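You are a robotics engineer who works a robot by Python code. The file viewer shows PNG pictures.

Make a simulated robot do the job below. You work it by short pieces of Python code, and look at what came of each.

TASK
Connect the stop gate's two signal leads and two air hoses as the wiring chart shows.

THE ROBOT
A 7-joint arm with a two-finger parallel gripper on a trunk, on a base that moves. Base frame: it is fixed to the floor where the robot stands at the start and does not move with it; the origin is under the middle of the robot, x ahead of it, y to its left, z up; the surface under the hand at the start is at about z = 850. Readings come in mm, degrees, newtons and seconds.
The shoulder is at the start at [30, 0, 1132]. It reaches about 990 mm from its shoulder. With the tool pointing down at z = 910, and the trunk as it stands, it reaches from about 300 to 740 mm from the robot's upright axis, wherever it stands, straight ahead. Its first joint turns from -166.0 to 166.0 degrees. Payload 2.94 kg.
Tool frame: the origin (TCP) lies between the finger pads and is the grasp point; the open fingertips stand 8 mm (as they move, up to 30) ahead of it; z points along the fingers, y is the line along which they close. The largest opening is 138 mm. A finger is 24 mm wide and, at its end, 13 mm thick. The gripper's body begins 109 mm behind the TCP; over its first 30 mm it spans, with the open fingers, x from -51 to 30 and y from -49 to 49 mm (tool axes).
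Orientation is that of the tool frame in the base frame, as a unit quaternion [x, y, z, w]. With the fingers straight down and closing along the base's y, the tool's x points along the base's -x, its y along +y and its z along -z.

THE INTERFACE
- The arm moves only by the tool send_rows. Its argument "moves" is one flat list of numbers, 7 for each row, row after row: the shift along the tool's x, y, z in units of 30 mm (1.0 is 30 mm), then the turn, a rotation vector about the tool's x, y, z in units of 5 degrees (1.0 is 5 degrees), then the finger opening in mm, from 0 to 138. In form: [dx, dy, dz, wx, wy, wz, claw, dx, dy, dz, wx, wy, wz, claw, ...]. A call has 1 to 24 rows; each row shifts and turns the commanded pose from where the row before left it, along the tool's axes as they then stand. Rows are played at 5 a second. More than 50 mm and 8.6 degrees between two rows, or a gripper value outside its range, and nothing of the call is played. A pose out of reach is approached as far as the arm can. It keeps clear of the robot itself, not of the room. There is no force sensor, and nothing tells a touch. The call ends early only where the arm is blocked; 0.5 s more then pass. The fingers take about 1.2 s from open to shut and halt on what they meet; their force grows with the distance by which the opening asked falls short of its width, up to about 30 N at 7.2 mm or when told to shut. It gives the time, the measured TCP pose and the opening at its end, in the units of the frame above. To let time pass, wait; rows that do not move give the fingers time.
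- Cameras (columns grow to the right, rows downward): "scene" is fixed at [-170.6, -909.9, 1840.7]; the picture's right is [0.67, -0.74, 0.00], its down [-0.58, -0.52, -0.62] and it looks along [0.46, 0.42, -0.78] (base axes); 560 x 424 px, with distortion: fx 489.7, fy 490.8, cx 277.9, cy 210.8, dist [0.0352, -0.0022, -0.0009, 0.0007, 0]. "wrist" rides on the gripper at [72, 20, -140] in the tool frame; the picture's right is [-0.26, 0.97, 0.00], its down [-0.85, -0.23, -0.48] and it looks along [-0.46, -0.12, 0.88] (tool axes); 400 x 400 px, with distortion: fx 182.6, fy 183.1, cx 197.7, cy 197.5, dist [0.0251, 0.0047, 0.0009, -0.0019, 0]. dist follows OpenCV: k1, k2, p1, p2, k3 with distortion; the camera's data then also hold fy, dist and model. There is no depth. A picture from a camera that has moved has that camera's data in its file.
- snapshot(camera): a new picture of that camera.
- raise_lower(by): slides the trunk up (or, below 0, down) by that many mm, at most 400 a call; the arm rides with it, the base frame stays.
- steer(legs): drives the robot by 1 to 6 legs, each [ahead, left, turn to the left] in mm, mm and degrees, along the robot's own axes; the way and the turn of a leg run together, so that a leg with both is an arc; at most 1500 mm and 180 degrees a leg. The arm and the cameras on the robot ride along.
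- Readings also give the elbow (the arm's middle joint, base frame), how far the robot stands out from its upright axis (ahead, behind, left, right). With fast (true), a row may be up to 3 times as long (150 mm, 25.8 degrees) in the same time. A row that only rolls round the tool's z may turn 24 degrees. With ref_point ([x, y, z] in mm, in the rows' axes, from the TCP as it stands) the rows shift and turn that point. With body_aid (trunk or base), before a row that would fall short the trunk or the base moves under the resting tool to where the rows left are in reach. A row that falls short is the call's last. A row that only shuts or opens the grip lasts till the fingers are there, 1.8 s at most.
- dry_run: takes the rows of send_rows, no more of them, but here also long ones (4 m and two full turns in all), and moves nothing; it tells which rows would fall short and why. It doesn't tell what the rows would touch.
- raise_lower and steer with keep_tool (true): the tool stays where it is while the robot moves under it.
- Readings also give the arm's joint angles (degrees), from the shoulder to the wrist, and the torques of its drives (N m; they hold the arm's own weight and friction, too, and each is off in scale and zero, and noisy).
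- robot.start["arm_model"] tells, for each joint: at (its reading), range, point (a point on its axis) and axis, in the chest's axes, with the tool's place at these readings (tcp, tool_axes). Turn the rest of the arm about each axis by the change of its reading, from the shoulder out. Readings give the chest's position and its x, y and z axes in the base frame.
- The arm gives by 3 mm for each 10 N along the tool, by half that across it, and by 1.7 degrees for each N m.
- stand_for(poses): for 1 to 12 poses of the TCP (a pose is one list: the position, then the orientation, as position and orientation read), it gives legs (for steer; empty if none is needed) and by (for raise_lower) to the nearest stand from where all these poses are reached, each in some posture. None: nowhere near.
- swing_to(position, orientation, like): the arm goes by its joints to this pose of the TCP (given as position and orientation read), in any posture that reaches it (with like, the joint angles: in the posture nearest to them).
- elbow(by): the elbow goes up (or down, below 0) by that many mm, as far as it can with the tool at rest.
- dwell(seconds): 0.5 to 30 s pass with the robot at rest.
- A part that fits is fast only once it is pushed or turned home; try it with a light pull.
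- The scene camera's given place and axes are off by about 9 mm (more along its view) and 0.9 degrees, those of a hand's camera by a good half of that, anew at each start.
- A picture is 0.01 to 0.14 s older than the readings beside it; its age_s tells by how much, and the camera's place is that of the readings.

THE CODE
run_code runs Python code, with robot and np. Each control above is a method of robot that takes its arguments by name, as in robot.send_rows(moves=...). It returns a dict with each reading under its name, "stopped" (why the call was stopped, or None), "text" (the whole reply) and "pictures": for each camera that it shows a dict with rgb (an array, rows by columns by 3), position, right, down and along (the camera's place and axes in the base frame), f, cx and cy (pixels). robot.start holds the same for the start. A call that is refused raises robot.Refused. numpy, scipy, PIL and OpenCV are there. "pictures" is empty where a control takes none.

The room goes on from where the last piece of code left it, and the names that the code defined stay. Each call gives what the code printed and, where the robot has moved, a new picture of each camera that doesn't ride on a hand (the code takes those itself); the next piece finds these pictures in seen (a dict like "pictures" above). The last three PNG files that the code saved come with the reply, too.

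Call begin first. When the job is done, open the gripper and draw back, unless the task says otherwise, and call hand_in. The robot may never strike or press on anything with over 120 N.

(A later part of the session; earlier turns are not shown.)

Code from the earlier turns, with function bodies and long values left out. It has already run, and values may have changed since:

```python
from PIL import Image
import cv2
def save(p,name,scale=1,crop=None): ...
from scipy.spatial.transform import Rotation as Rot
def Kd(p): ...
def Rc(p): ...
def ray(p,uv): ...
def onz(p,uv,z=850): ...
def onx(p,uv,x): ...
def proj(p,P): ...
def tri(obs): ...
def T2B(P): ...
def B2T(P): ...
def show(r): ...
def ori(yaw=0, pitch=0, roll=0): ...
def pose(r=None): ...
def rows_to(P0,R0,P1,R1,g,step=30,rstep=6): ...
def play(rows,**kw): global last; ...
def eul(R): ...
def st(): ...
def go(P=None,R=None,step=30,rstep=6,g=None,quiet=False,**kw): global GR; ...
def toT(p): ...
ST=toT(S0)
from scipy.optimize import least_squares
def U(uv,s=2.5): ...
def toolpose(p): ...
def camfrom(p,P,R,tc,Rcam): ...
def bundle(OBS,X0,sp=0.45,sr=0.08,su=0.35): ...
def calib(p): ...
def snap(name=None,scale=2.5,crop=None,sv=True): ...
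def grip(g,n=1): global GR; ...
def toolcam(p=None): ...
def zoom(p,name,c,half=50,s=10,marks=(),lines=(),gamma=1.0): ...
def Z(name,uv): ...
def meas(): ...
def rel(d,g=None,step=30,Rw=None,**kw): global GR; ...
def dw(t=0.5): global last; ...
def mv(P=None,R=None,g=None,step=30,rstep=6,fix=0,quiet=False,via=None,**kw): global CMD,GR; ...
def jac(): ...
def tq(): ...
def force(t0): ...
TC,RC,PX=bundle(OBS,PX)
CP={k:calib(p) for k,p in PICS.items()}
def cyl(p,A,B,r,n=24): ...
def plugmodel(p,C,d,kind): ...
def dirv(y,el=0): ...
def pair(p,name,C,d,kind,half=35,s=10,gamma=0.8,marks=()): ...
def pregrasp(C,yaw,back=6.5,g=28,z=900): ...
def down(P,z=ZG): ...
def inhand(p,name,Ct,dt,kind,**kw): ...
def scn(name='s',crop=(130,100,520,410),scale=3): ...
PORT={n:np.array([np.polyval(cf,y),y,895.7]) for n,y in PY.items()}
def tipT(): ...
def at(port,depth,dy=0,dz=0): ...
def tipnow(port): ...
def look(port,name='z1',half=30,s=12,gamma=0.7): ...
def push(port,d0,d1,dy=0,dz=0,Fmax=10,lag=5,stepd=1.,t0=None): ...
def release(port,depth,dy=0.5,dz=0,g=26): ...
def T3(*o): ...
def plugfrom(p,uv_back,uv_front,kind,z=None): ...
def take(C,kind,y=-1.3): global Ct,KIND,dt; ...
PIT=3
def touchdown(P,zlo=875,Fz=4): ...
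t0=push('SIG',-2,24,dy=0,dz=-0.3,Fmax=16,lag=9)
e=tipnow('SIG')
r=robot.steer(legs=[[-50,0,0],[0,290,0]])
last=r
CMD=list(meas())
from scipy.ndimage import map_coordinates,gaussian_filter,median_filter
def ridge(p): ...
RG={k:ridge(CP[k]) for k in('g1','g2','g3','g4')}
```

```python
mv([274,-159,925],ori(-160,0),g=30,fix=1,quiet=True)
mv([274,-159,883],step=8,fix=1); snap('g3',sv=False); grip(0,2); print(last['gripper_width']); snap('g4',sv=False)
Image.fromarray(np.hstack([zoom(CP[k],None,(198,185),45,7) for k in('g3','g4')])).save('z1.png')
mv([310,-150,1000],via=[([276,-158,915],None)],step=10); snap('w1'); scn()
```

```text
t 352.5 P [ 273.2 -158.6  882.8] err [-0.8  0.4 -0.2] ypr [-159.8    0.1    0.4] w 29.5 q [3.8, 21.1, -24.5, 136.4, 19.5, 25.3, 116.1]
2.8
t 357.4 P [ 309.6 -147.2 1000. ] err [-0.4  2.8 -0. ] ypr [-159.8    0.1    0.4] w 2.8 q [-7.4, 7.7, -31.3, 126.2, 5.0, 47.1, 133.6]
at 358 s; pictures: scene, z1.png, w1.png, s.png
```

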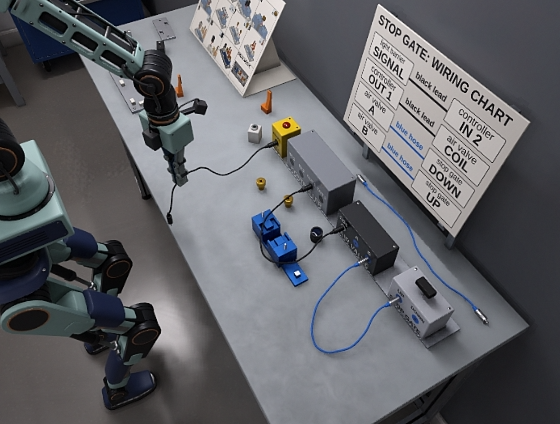

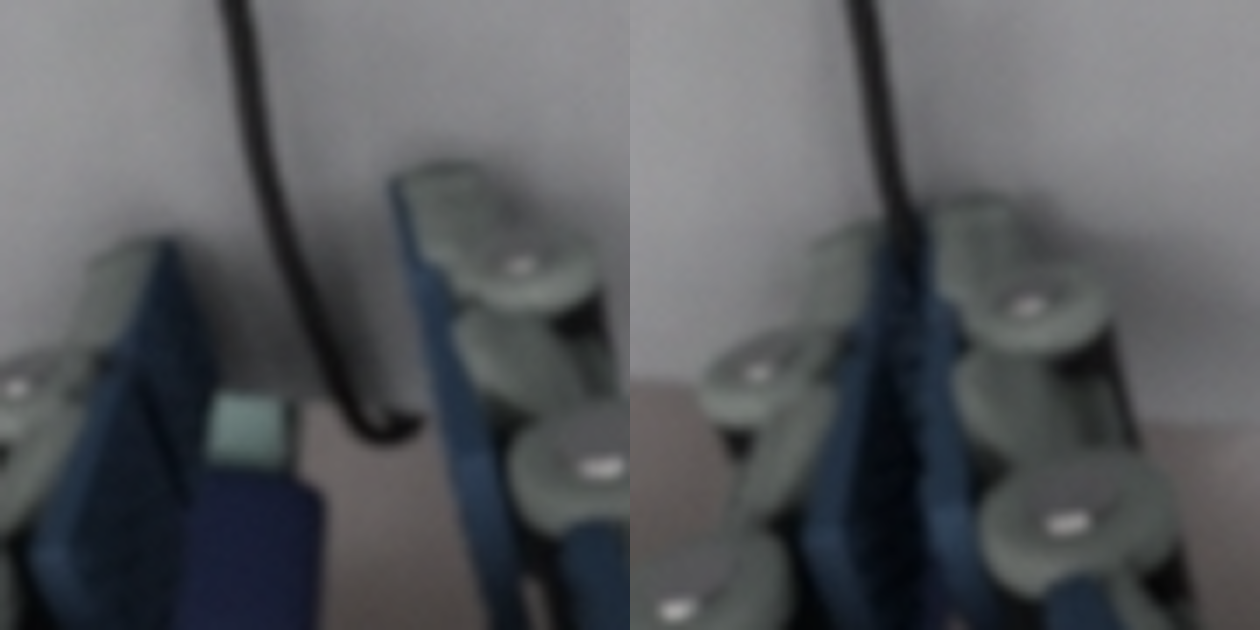

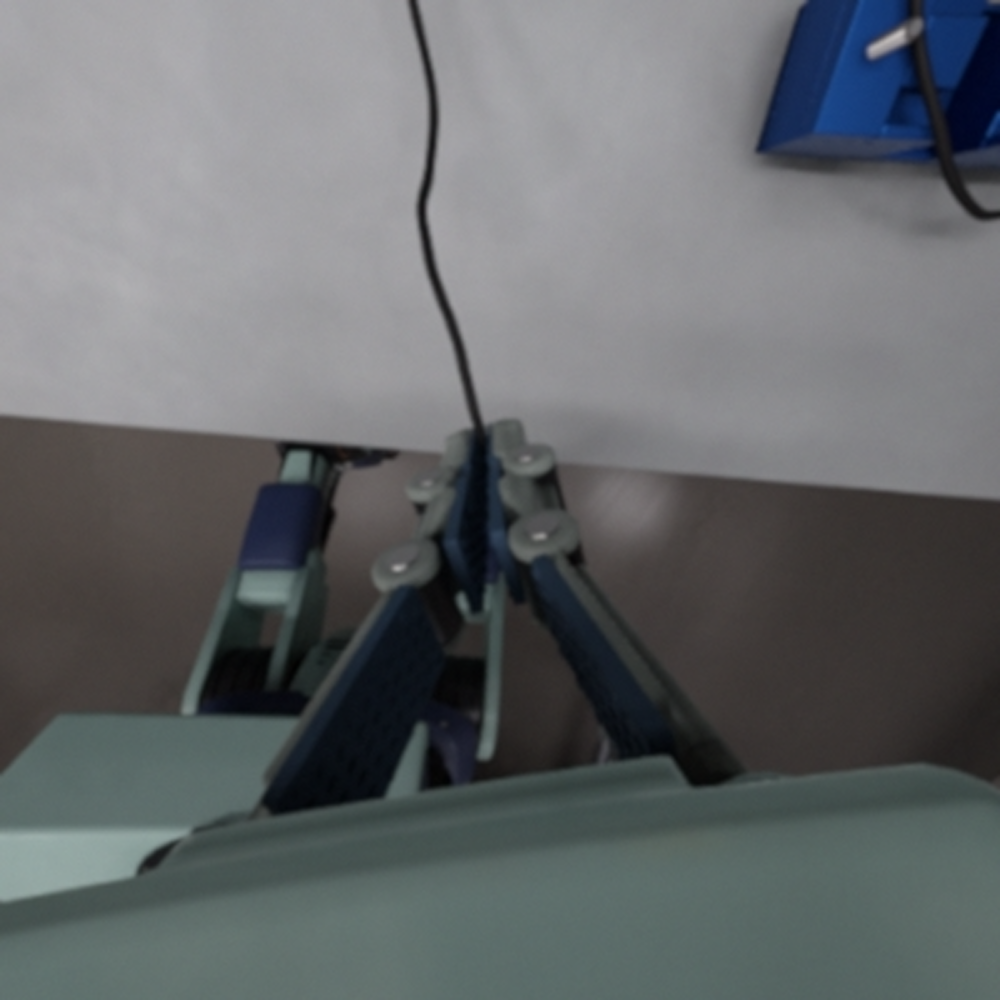

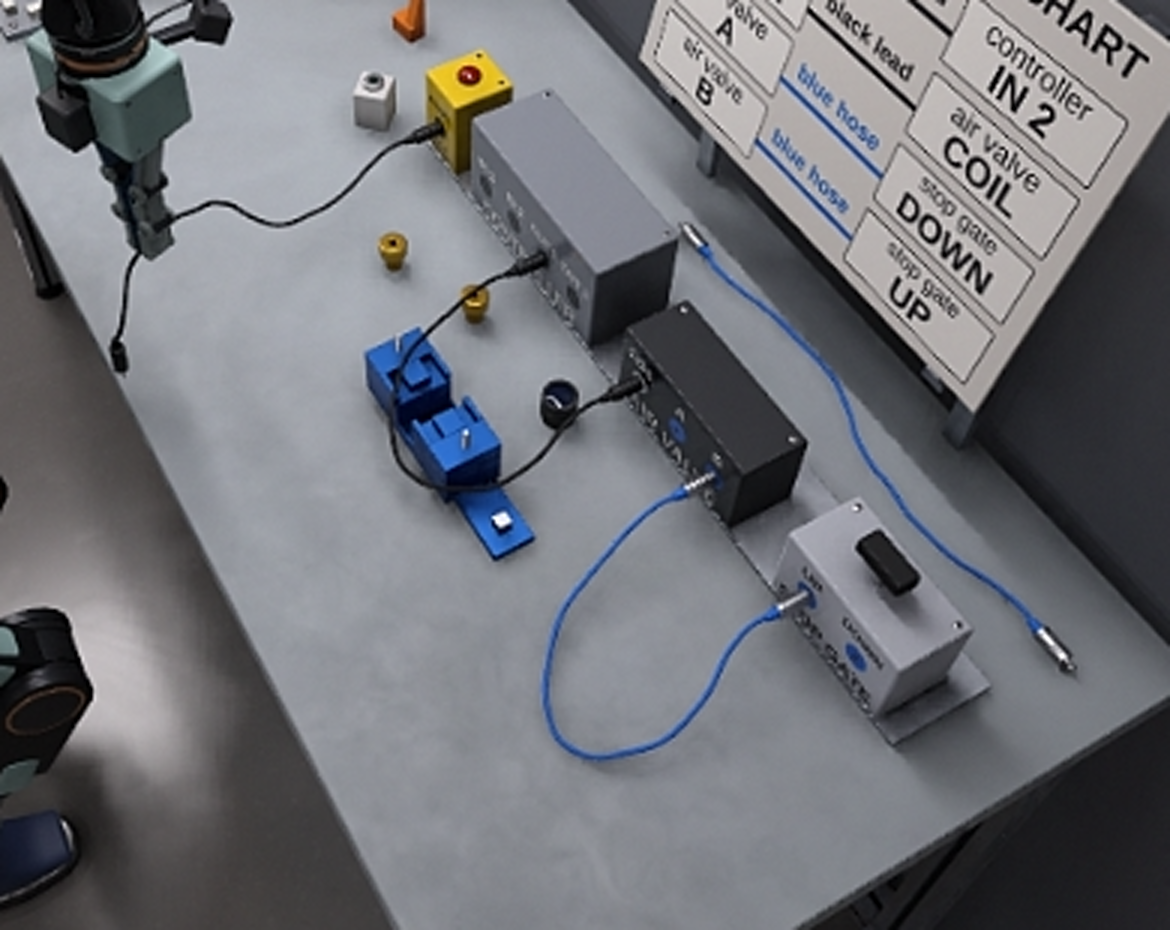

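```python
mv([355,-200,1010],ori(-90,0),via=[([325,-150,1030],None),([355,-190,1030],ori(-100,0))],step=10,rstep=4); scn('s1')
mv([355,-125,884],ori(-90,0),via=[([355,-160,960],None),([355,-130,915],None)],step=8,fix=1); scn('s2'); snap('g1')
```

```text
t 365.4 P [ 355.9 -196.7 1010.9] err [0.9 3.3 0.9] ypr [-89.8   0.4   0.1] w 2.6 q [5.6, 15.1, -23.6, 114.2, 7.2, 51.9, 57.7]
t 371.2 P [ 356.4 -124.3  883.9] err [ 1.4  0.7 -0.1] ypr [-89.9   0.4  -0. ] w 2.6 q [1.6, 26.5, -17.2, 124.3, 14.2, 30.8, 61.3]
at 371 s; pictures: scene, s1.png, s2.png, g1.png
```

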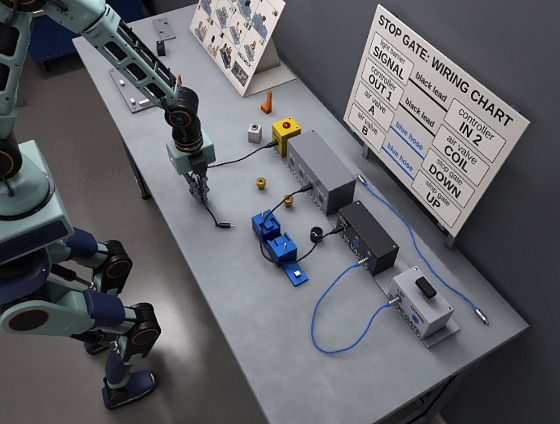

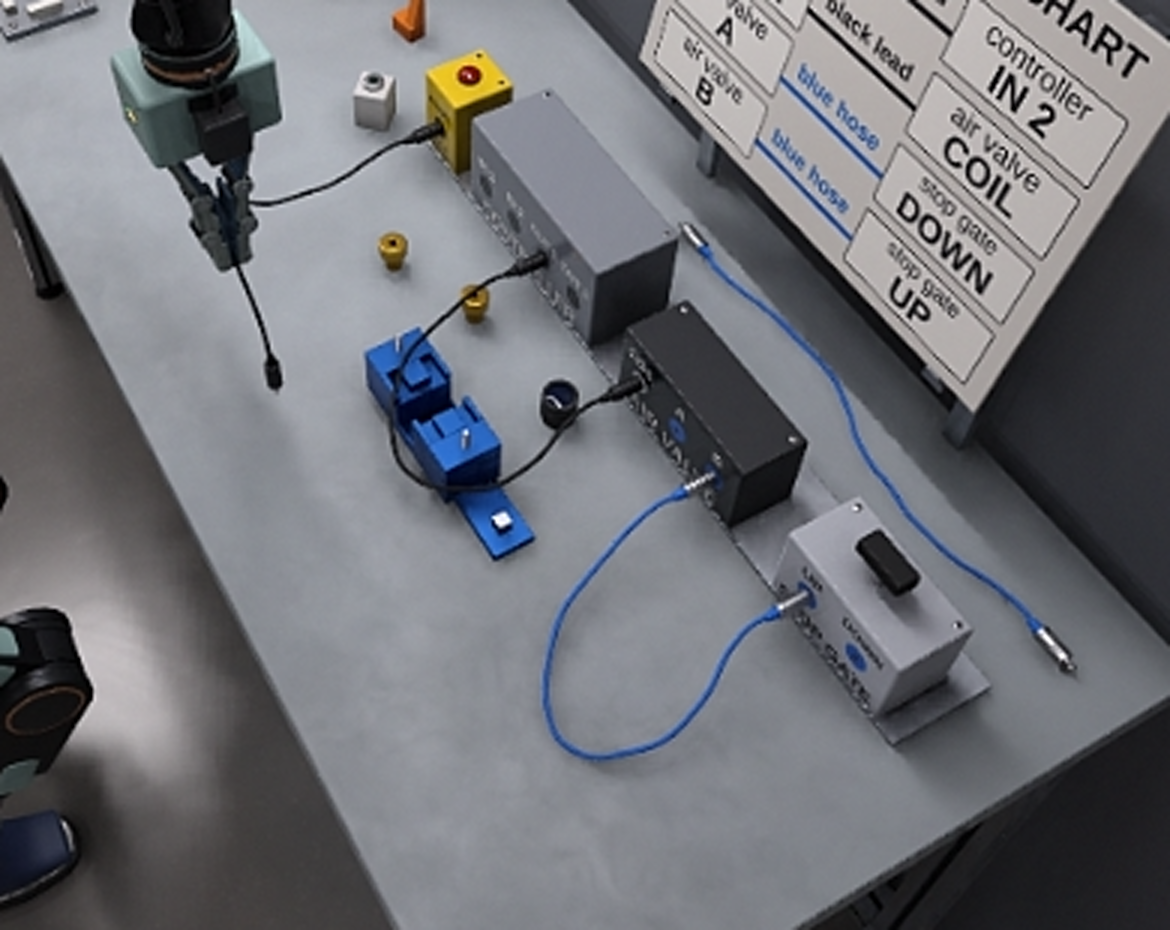

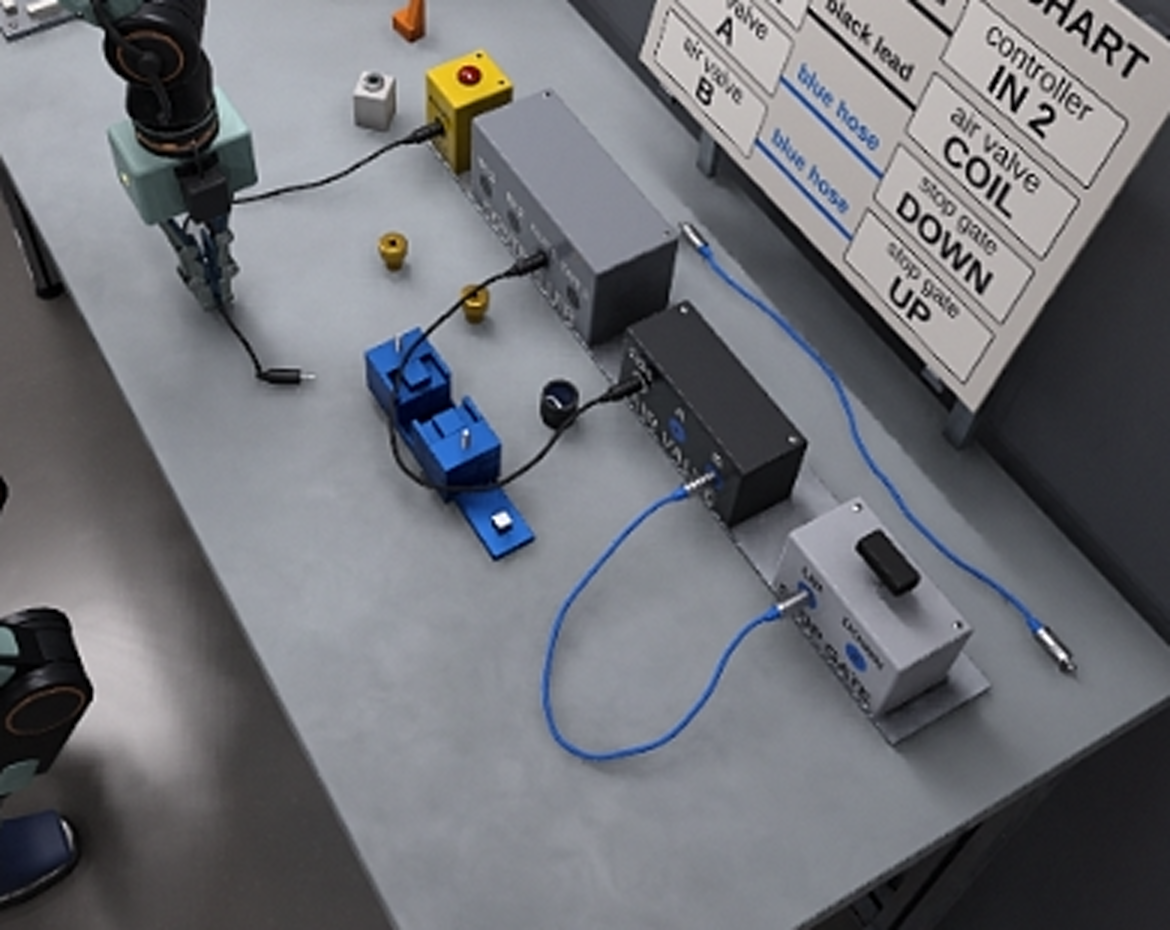

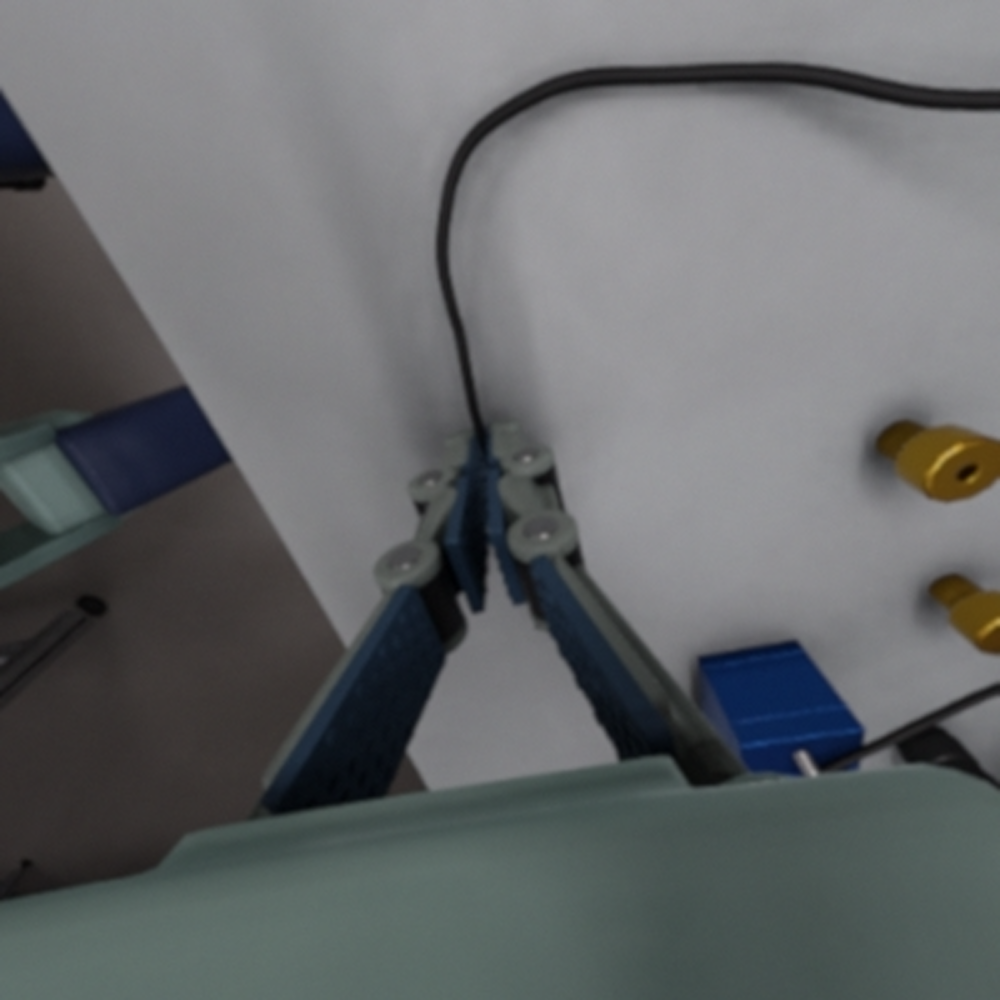

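```python
A6=lambda uv:(np.array(uv)+.5)/6-.5+[260,110]
sp=[(PORT[n],A6(uv)) for n,uv in dict(SIG=(102,192),IN1=(192,315),IN2=(247,385),OUT1=(305,457),OUT2=(367,533),COIL=(500,704),A=(573,797),B=(648,888),UP=(833,1130),DOWN=(930,1252)).items()]
sp+=[(PX['b1'],U((652,452))),(PX['b2'],A6((168,530))),(PX['wh'],U((637,316))),((354.1,-609.5,856.3),U((742,901))),((307.1,114.2,856.3),U((375,371))),((384.8,-495.5,857),U((707,775)))]
def scam(x):
    q=dict(ST); M=Rc(ST)@Rot.from_rotvec(np.radians(x[3:])).as_matrix(); q['position']=ST['position']+x[:3]; q['right'],q['down'],q['along']=M.T; return q
s_=least_squares(lambda x:np.r_[(proj(scam(x),[a for a,b in sp])-[b for a,b in sp]).ravel()/0.4,x[:3]/12,x[3:]/1],np.zeros(6)); print(s_.x,np.round(s_.fun[:-6]*0.4,1))
SC=scam(s_.x)
S3=lambda uv:(np.array(uv)+.5)/3-.5+[130,100]
for uv in[(258,374),(270,375),(299,376),(314,376),(235,330)]: print(onz(SC,S3(uv),856))
print('H2',onz(SC,U((902,447)),857),onz(SC,U((1205,792)),857),onz(SC,U((1220,810)),857),onz(SC,U((1193,778)),857),'table corner',onz(SC,U((1322,815)),850))
mv([355,-125,880.5],step=2,quiet=True); grip(10,2); scn('s1',(170,170,290,270),8)
mv([354,-190,880.5],step=6); scn('s2',(170,170,290,270),8); snap('g1')
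```

```text
[13.4  0.8  4.3 -1.4 -0.   0.8] [-0.5  0.3 -0.3 -0.7 -0.  -0.4  0.  -0.  -0.1  0.3 -0.2 -0.1  0.3  0.5 -0.   0.8  0.4  0.1  0.4  0.3 -0.1  0.1  0.2  0.2 -0.8  0.2  0.1 -0.3  0.7
  0.  -0.5 -1.2]
[ 354.5 -215.6  856. ]
[ 362.7 -221.5  856. ]
[ 383.1 -234.4  856. ]
[ 393.9 -240.6  856. ]
[ 357.  -164.3  856. ]
H2 [ 752.4 -272.1  857. ] [ 749.5 -723.6  857. ] [ 748.8 -742.1  857. ] [ 749.9 -708.9  857. ] table corner [ 824.5 -786.1  850. ]
t 375.5 P [ 354.9 -189.2  881.2] err [0.9 0.8 0.7] ypr [-89.9  -0.1   0.3] w 9.0 q [11.5, 29.1, -16.6, 120.3, 15.5, 32.4, 51.4]
at 375 s; pictures: scene, s1.png, s2.png, g1.png
```

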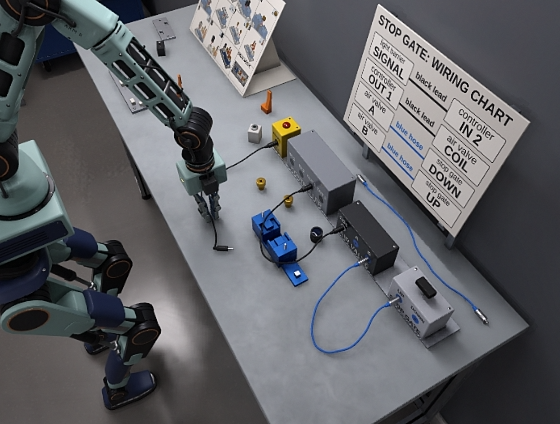

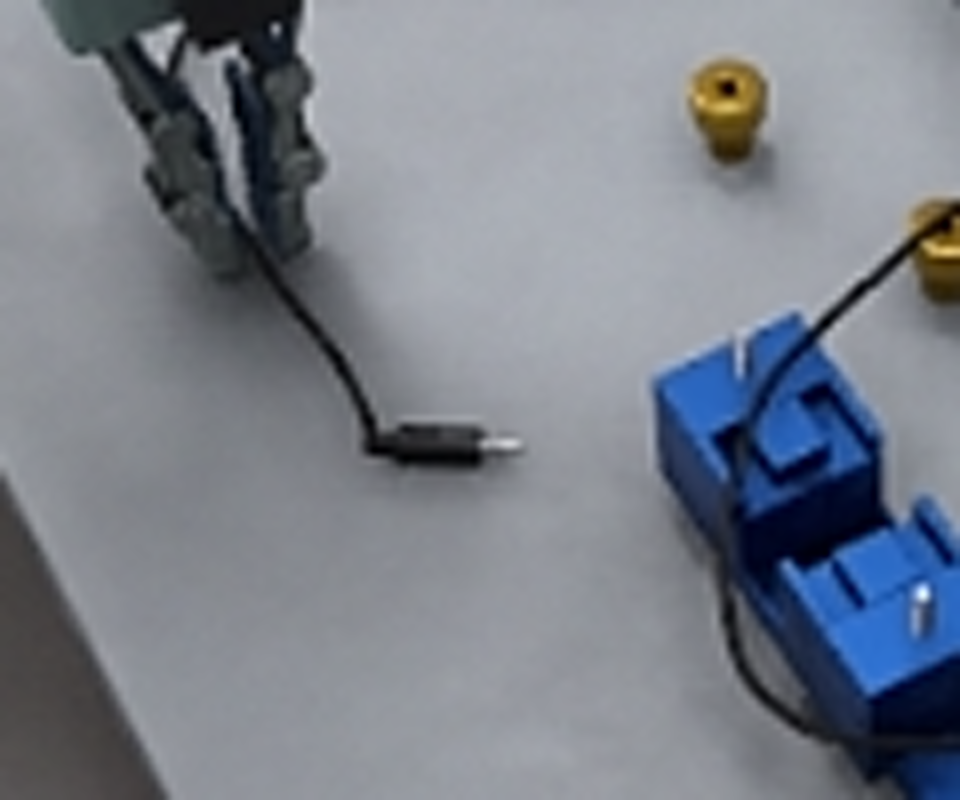

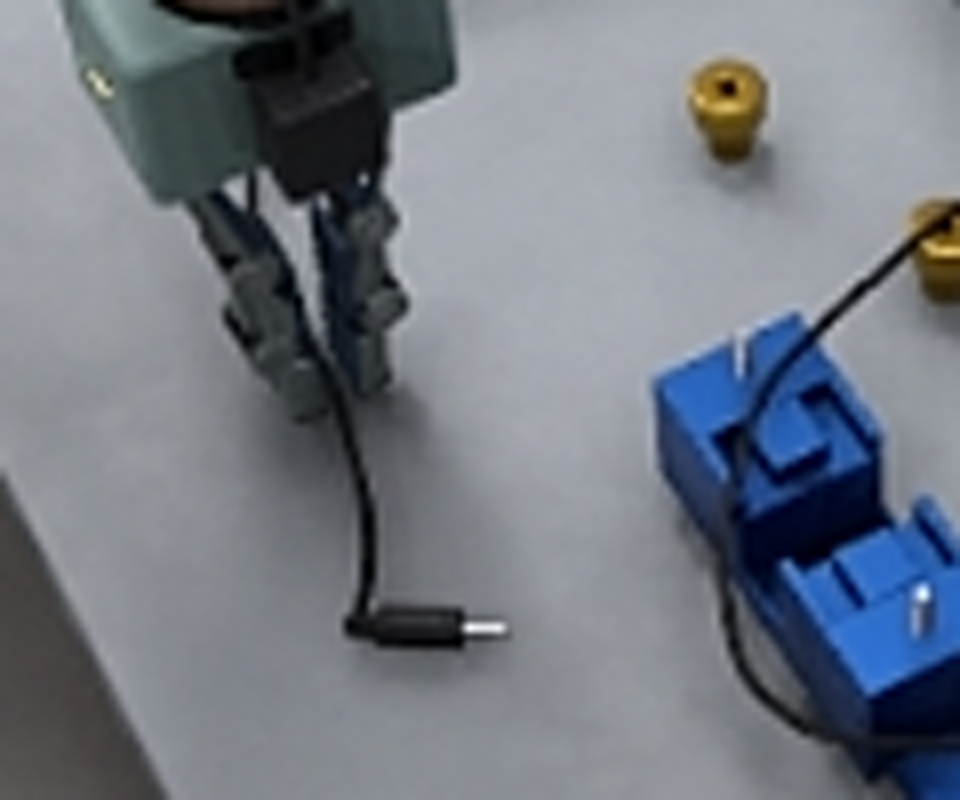

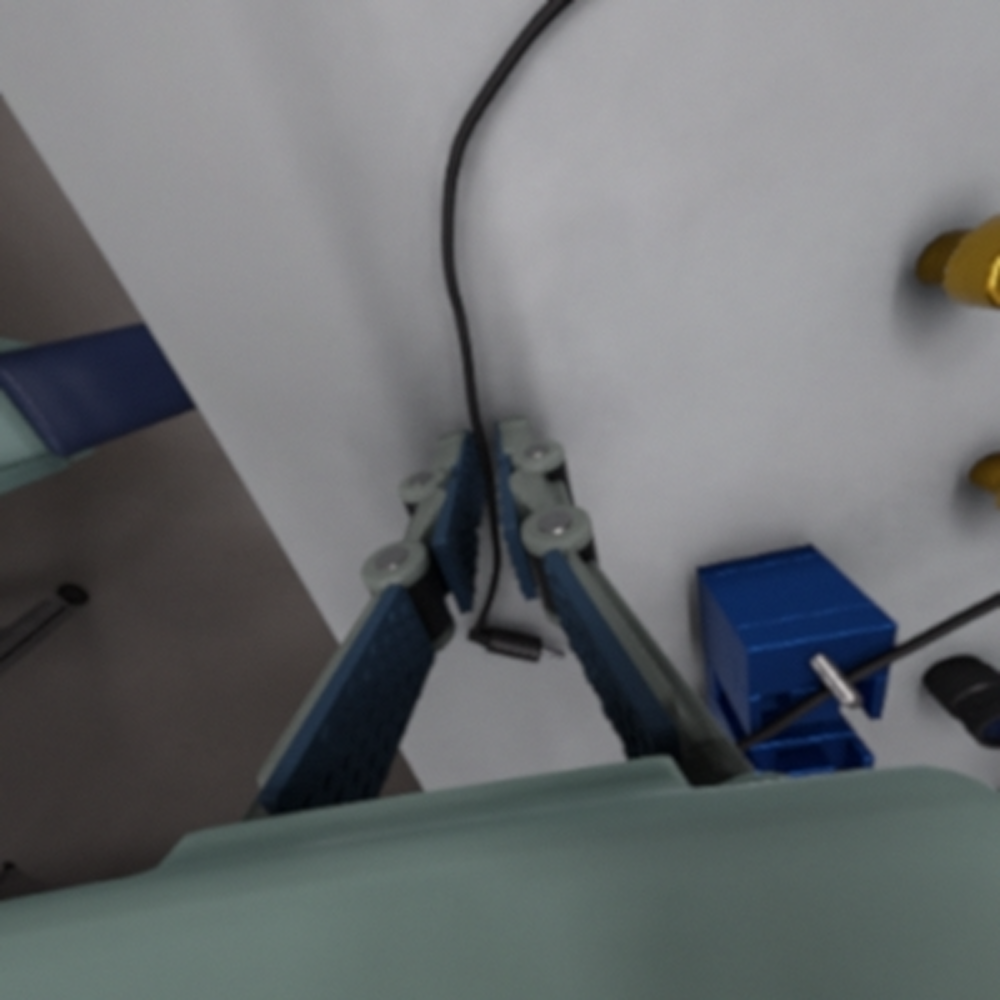

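```python
grip(0); mv([375,-120,881],step=6); grip(20); ims=[]
def sc_crop(crop=(160,160,290,280),s=5):
    p=robot.snapshot(camera='scene')['pictures']['scene']['rgb'][crop[1]:crop[3],crop[0]:crop[2]]
    return cv2.resize(np.ascontiguousarray(p),None,fx=s,fy=s,interpolation=cv2.INTER_CUBIC)
dw(1); ims.append(sc_crop()); grip(40); dw(1); ims.append(sc_crop())
Image.fromarray(np.hstack(ims)).save('s1.png'); snap('g1')
```

```text
t 379.1 P [ 374.3 -118.6  880.6] err [-0.7  1.4 -0.4] ypr [-89.8   0.5  -0. ] w 2.4 q [1.9, 28.6, -15.2, 121.2, 13.1, 31.7, 64.0]
at 383 s; pictures: scene, s1.png, g1.png
```

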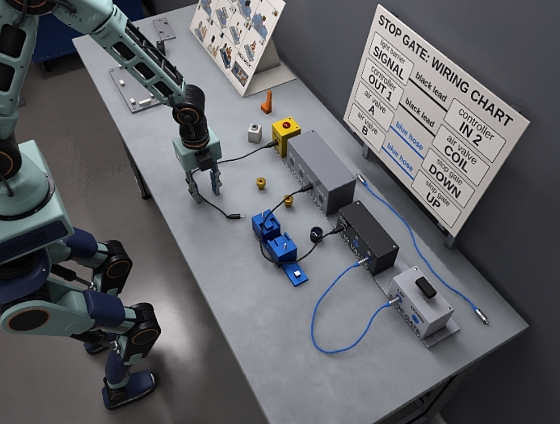

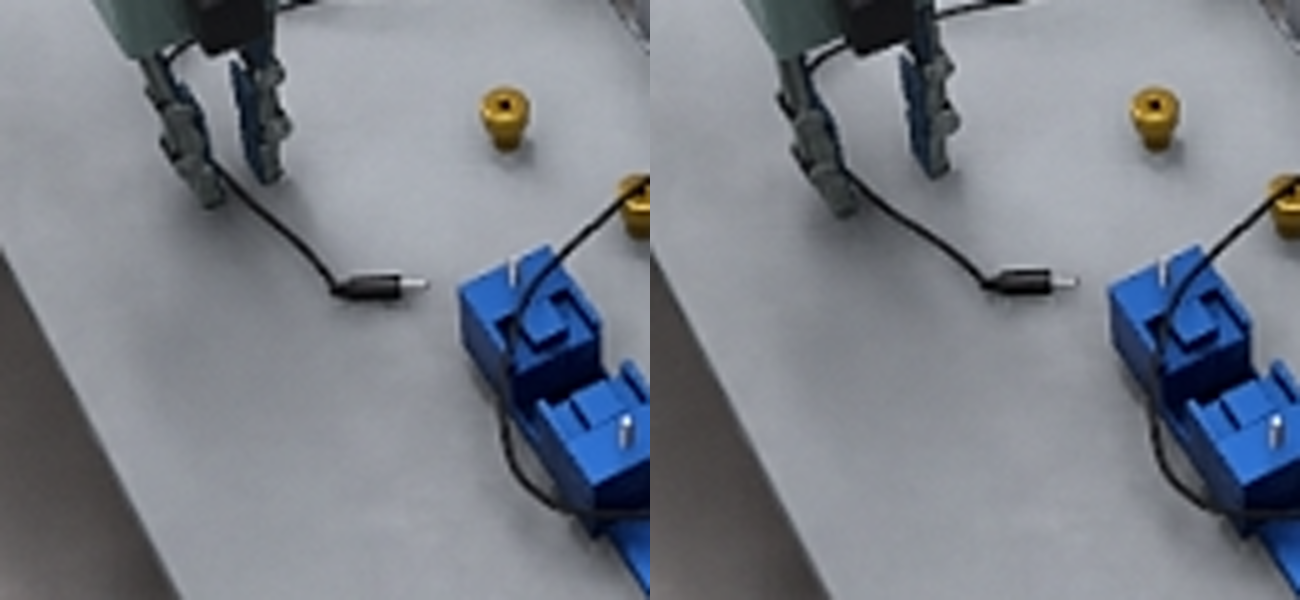

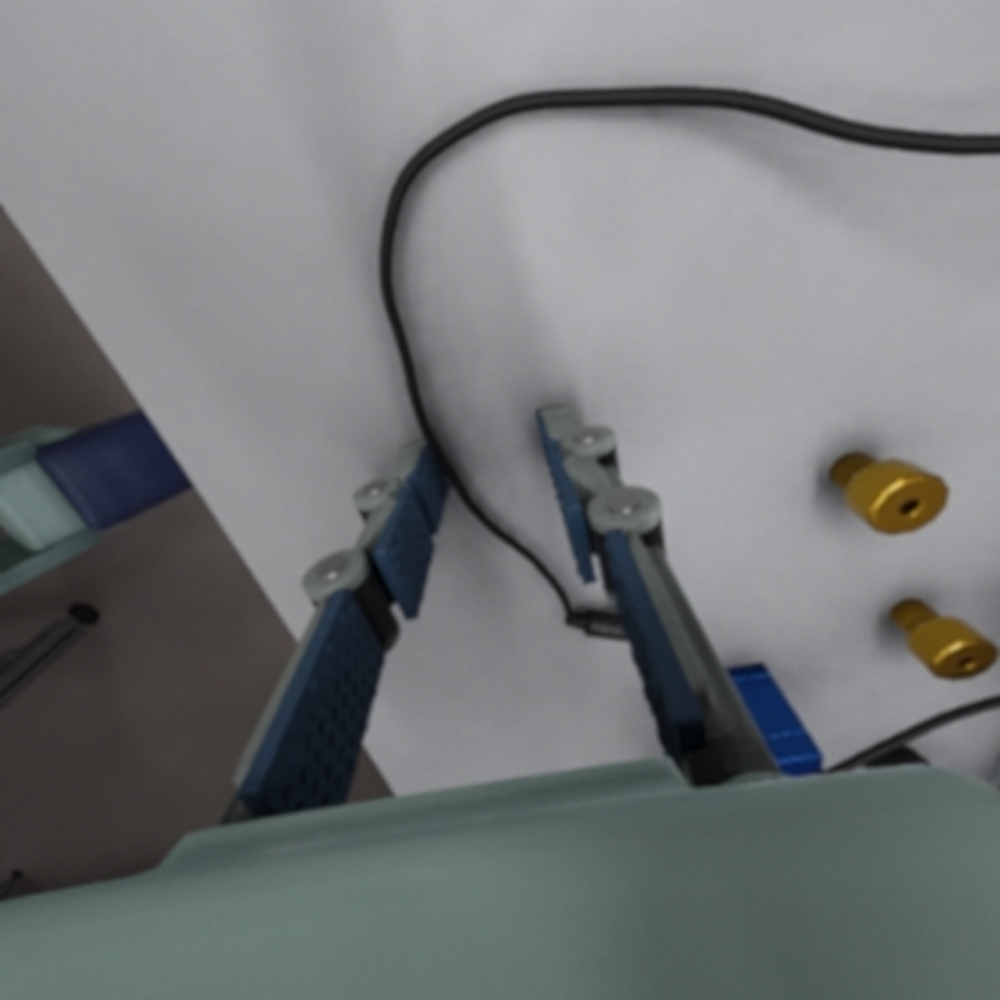

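```python
ims=[]
for x in (358,341,324):
    mv([x,-120,882],step=4,quiet=True); dw(1); ims.append(sc_crop(s=4))
Image.fromarray(np.hstack(ims)).save('s1.png'); snap('g1')
```

```text
at 390 s; pictures: scene, s1.png, g1.png
```

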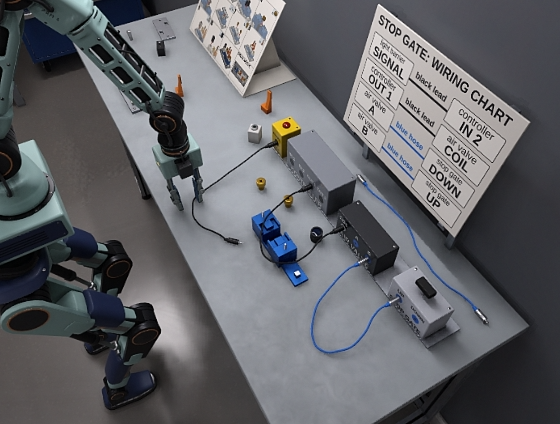

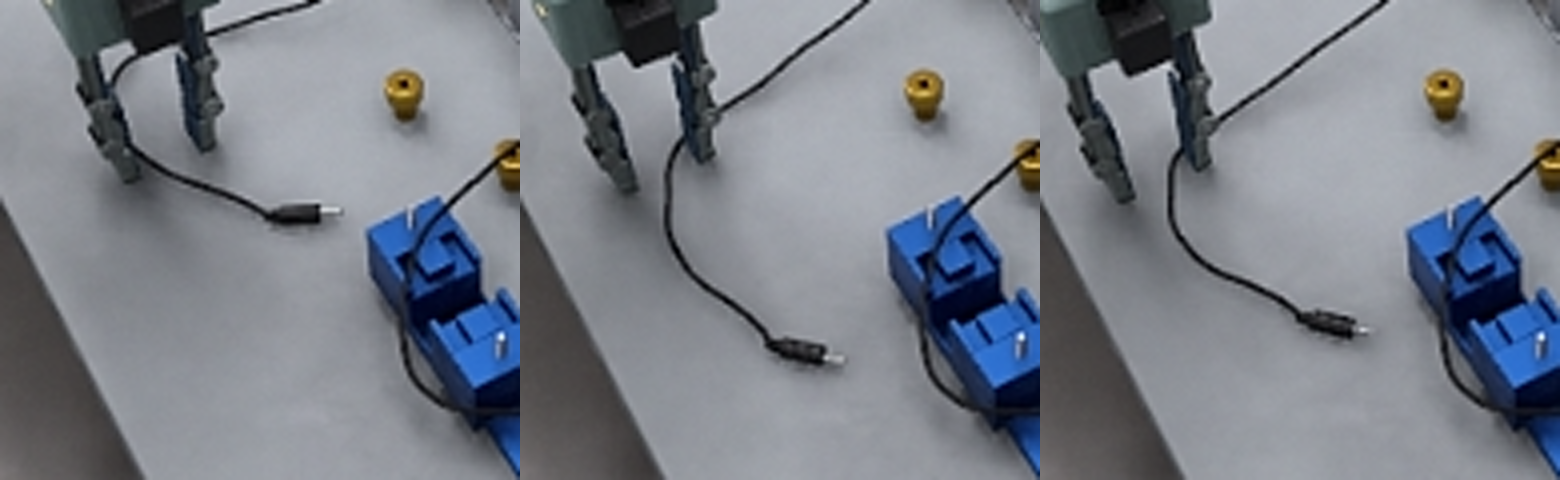

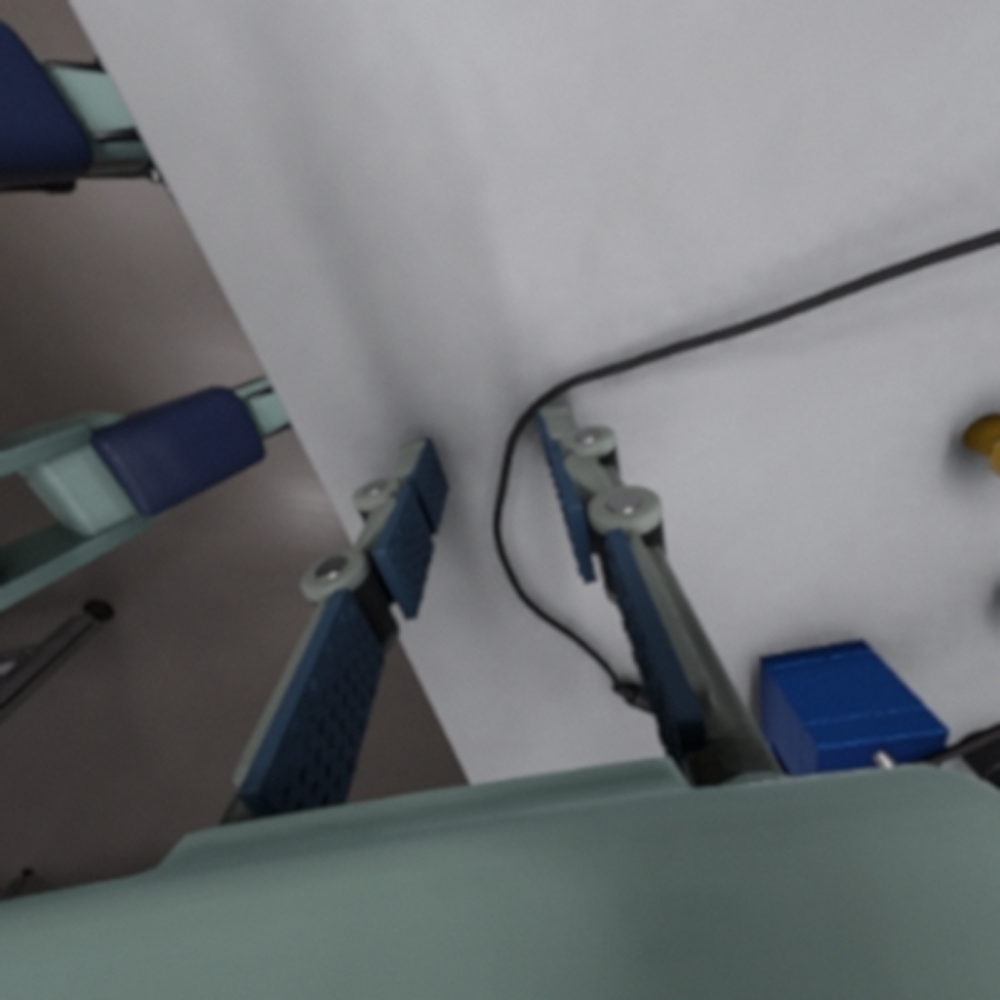

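```python
for uv in [(1180,155),(1170,200),(1185,250),(1240,280),(1300,317),(1312,319),(1352,328)]: print(onz(SC,(np.array(uv)-[1040,0]+.5)/4-.5+[160,160],858))
ims=[]
for P in ([326,-145,881.5],[326,-172,881.5],[330,-198,881.5]):
    mv(P,step=4,quiet=True); dw(0.7); ims.append(sc_crop((160,180,290,300),s=4))
Image.fromarray(np.hstack(ims)).save('s1.png'); snap('g1')
```

```text
[ 341.8 -115.1  858. ]
[ 321.6 -145.6  858. ]
[ 314.1 -186.4  858. ]
[ 334.4 -224.2  858. ]
[ 354.6 -267.3  858. ]
[ 360.2 -272.2  858. ]
[ 378.4 -290.1  858. ]
at 397 s; pictures: scene, s1.png, g1.png
```

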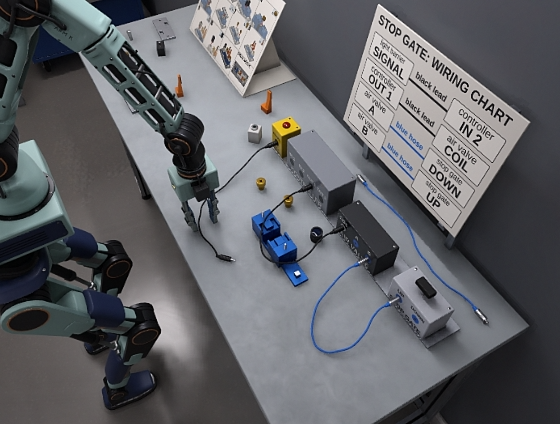

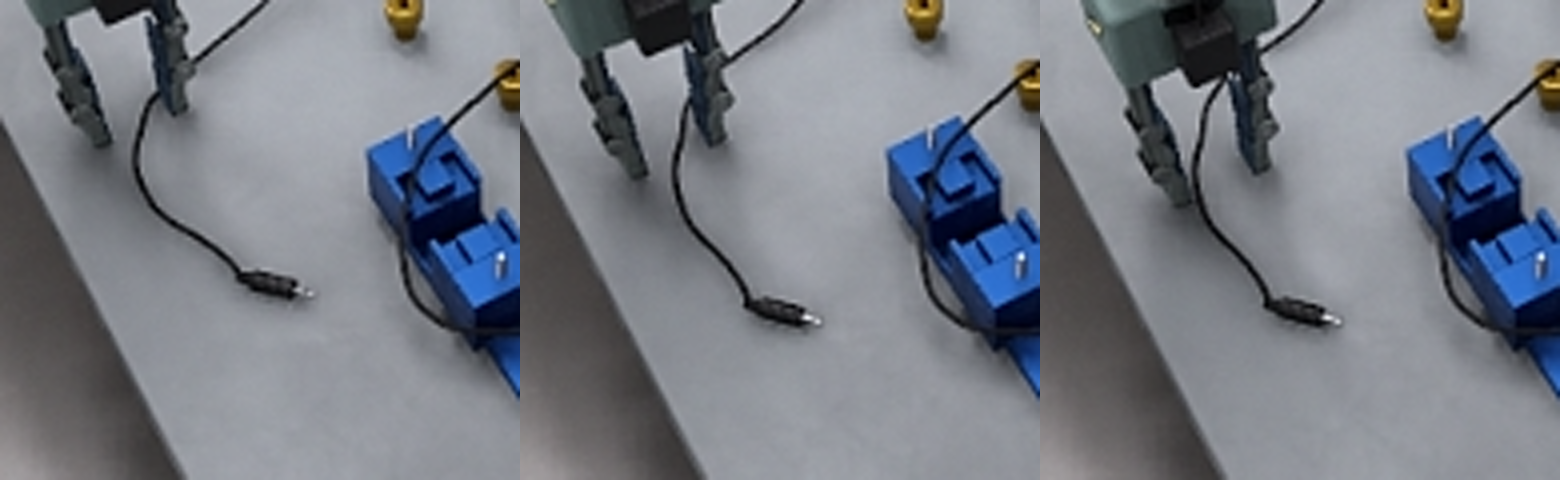

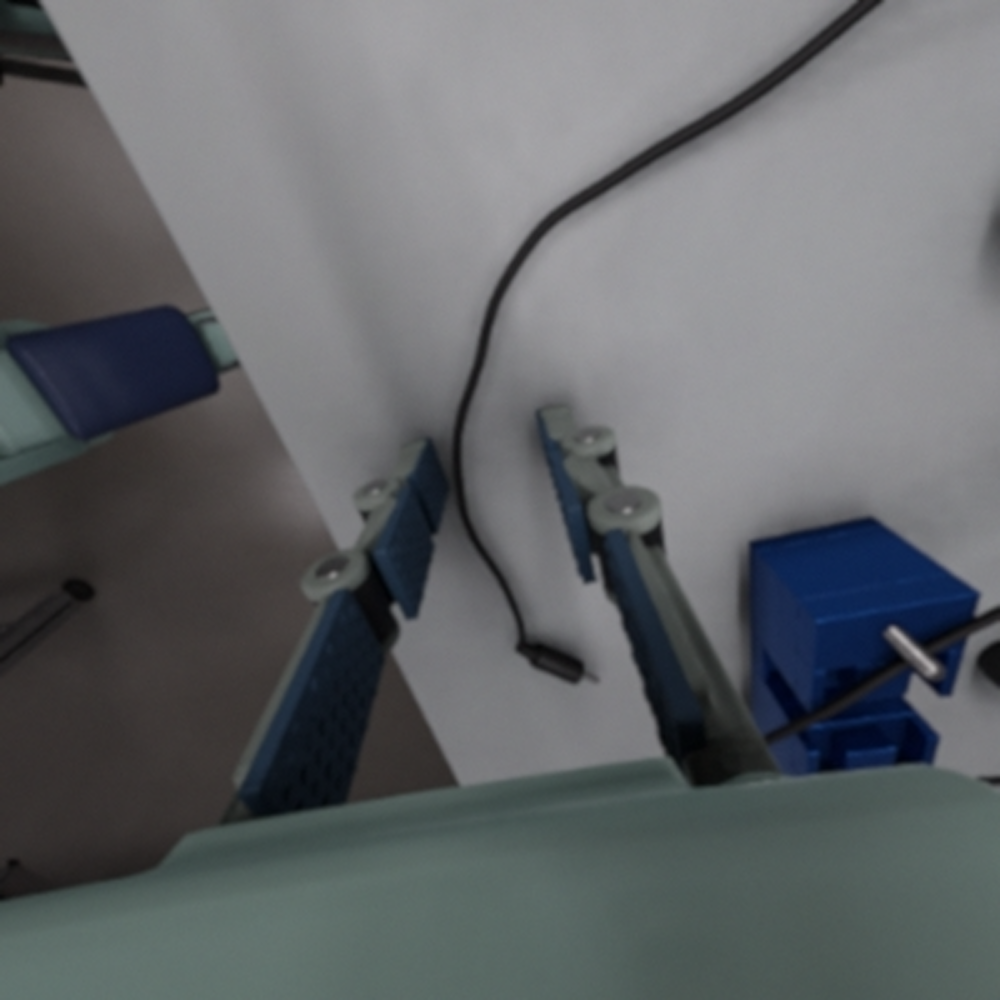

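```python
for uv in [(460,480),(490,560),(522,630),(524,648)]: print(onz(CP['g1'],U(uv),856))
C,yaw=plugfrom(CP['g1'],U((535,654)),U((598,680)),'L')
mv([320,-255,883],ori(-85,PIT),via=[([320,-220,882],None)],step=6); snap('g2'); scn('s1',(170,190,290,290),7)
```

```text
[ 315.4 -204.9  856. ]
[ 316.6 -246.2  856. ]
[ 320.6 -290.7  856. ]
[ 318.8 -302.8  856. ]
back [ 323.3 -308.   856.3] front [ 350.9 -334.8  856.3] len 38.5 yaw -44.1 C [ 332.2 -316.7  856.3]
t 399.3 P [ 321.3 -256.1  882.8] err [ 1.3 -1.1 -0.2] ypr [-85.1   2.9   0.1] w 40.6 q [20.1, 28.4, -16.6, 121.0, 11.1, 30.1, 41.6]
at 399 s; pictures: scene, g2.png, s1.png
```

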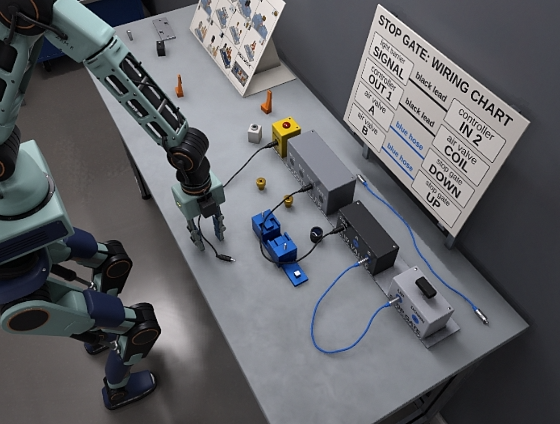

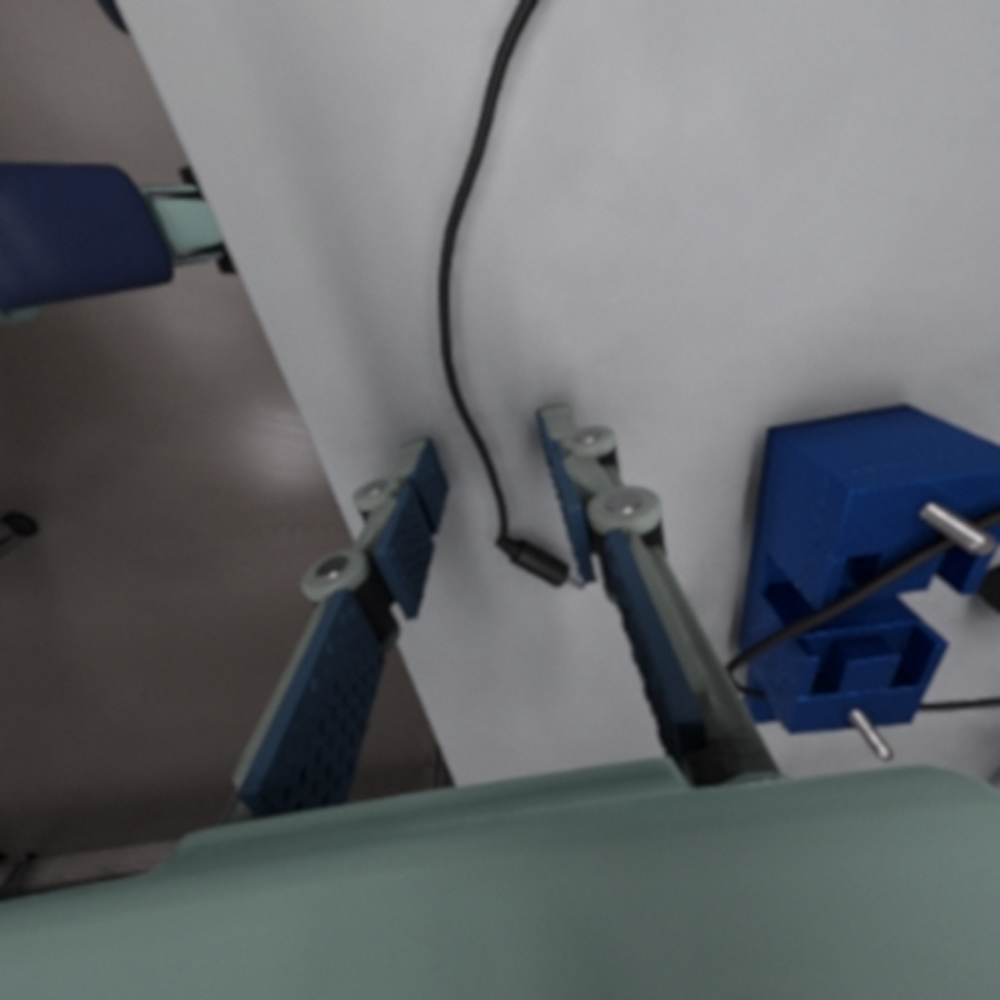

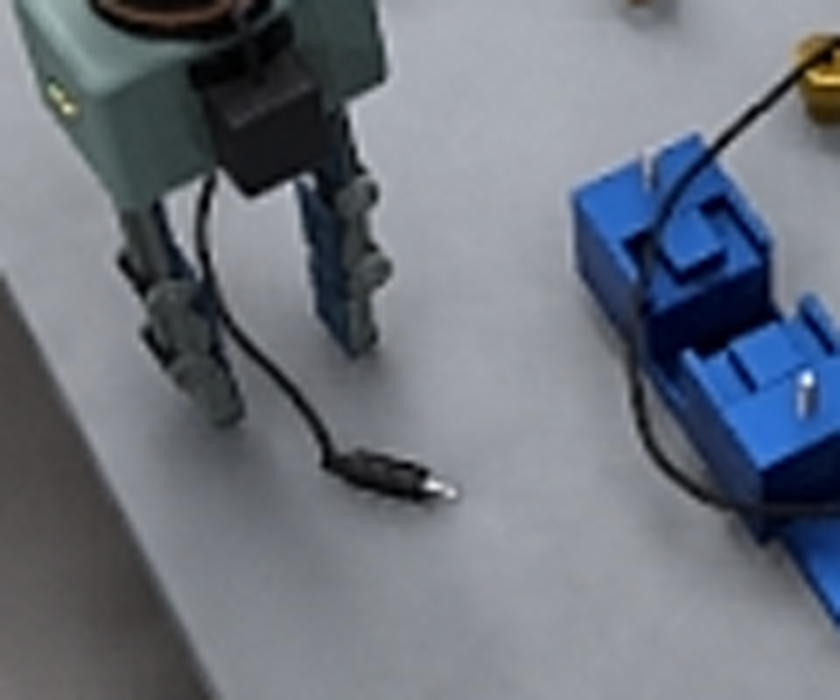

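```python
C,yaw=plugfrom(CP['g2'],U((519,553)),U((583,582)),'L')
mv(CMD[0]+[0,0,20],step=8,quiet=True)
P=pregrasp(C,yaw,back=5,g=28,z=900); snap('g3',sv=False); pair(CP['g3'],'z1',C,dirv(yaw),'L')
```

```text
back [ 323.9 -309.   856.3] front [ 350.9 -331.7  856.3] len 35.3 yaw -40.1 C [ 333.4 -317.   856.3]
t 403.2 P [ 330.  -315.   899.3] err [ 0.4 -1.2 -0.7] ypr [-40.2   3.1  -0.1] w 28.5 q [37.3, 29.5, -4.7, 113.3, 4.1, 34.4, -3.7]
z1 origin 163 140 s 10
at 403 s; pictures: scene, z1.png
```

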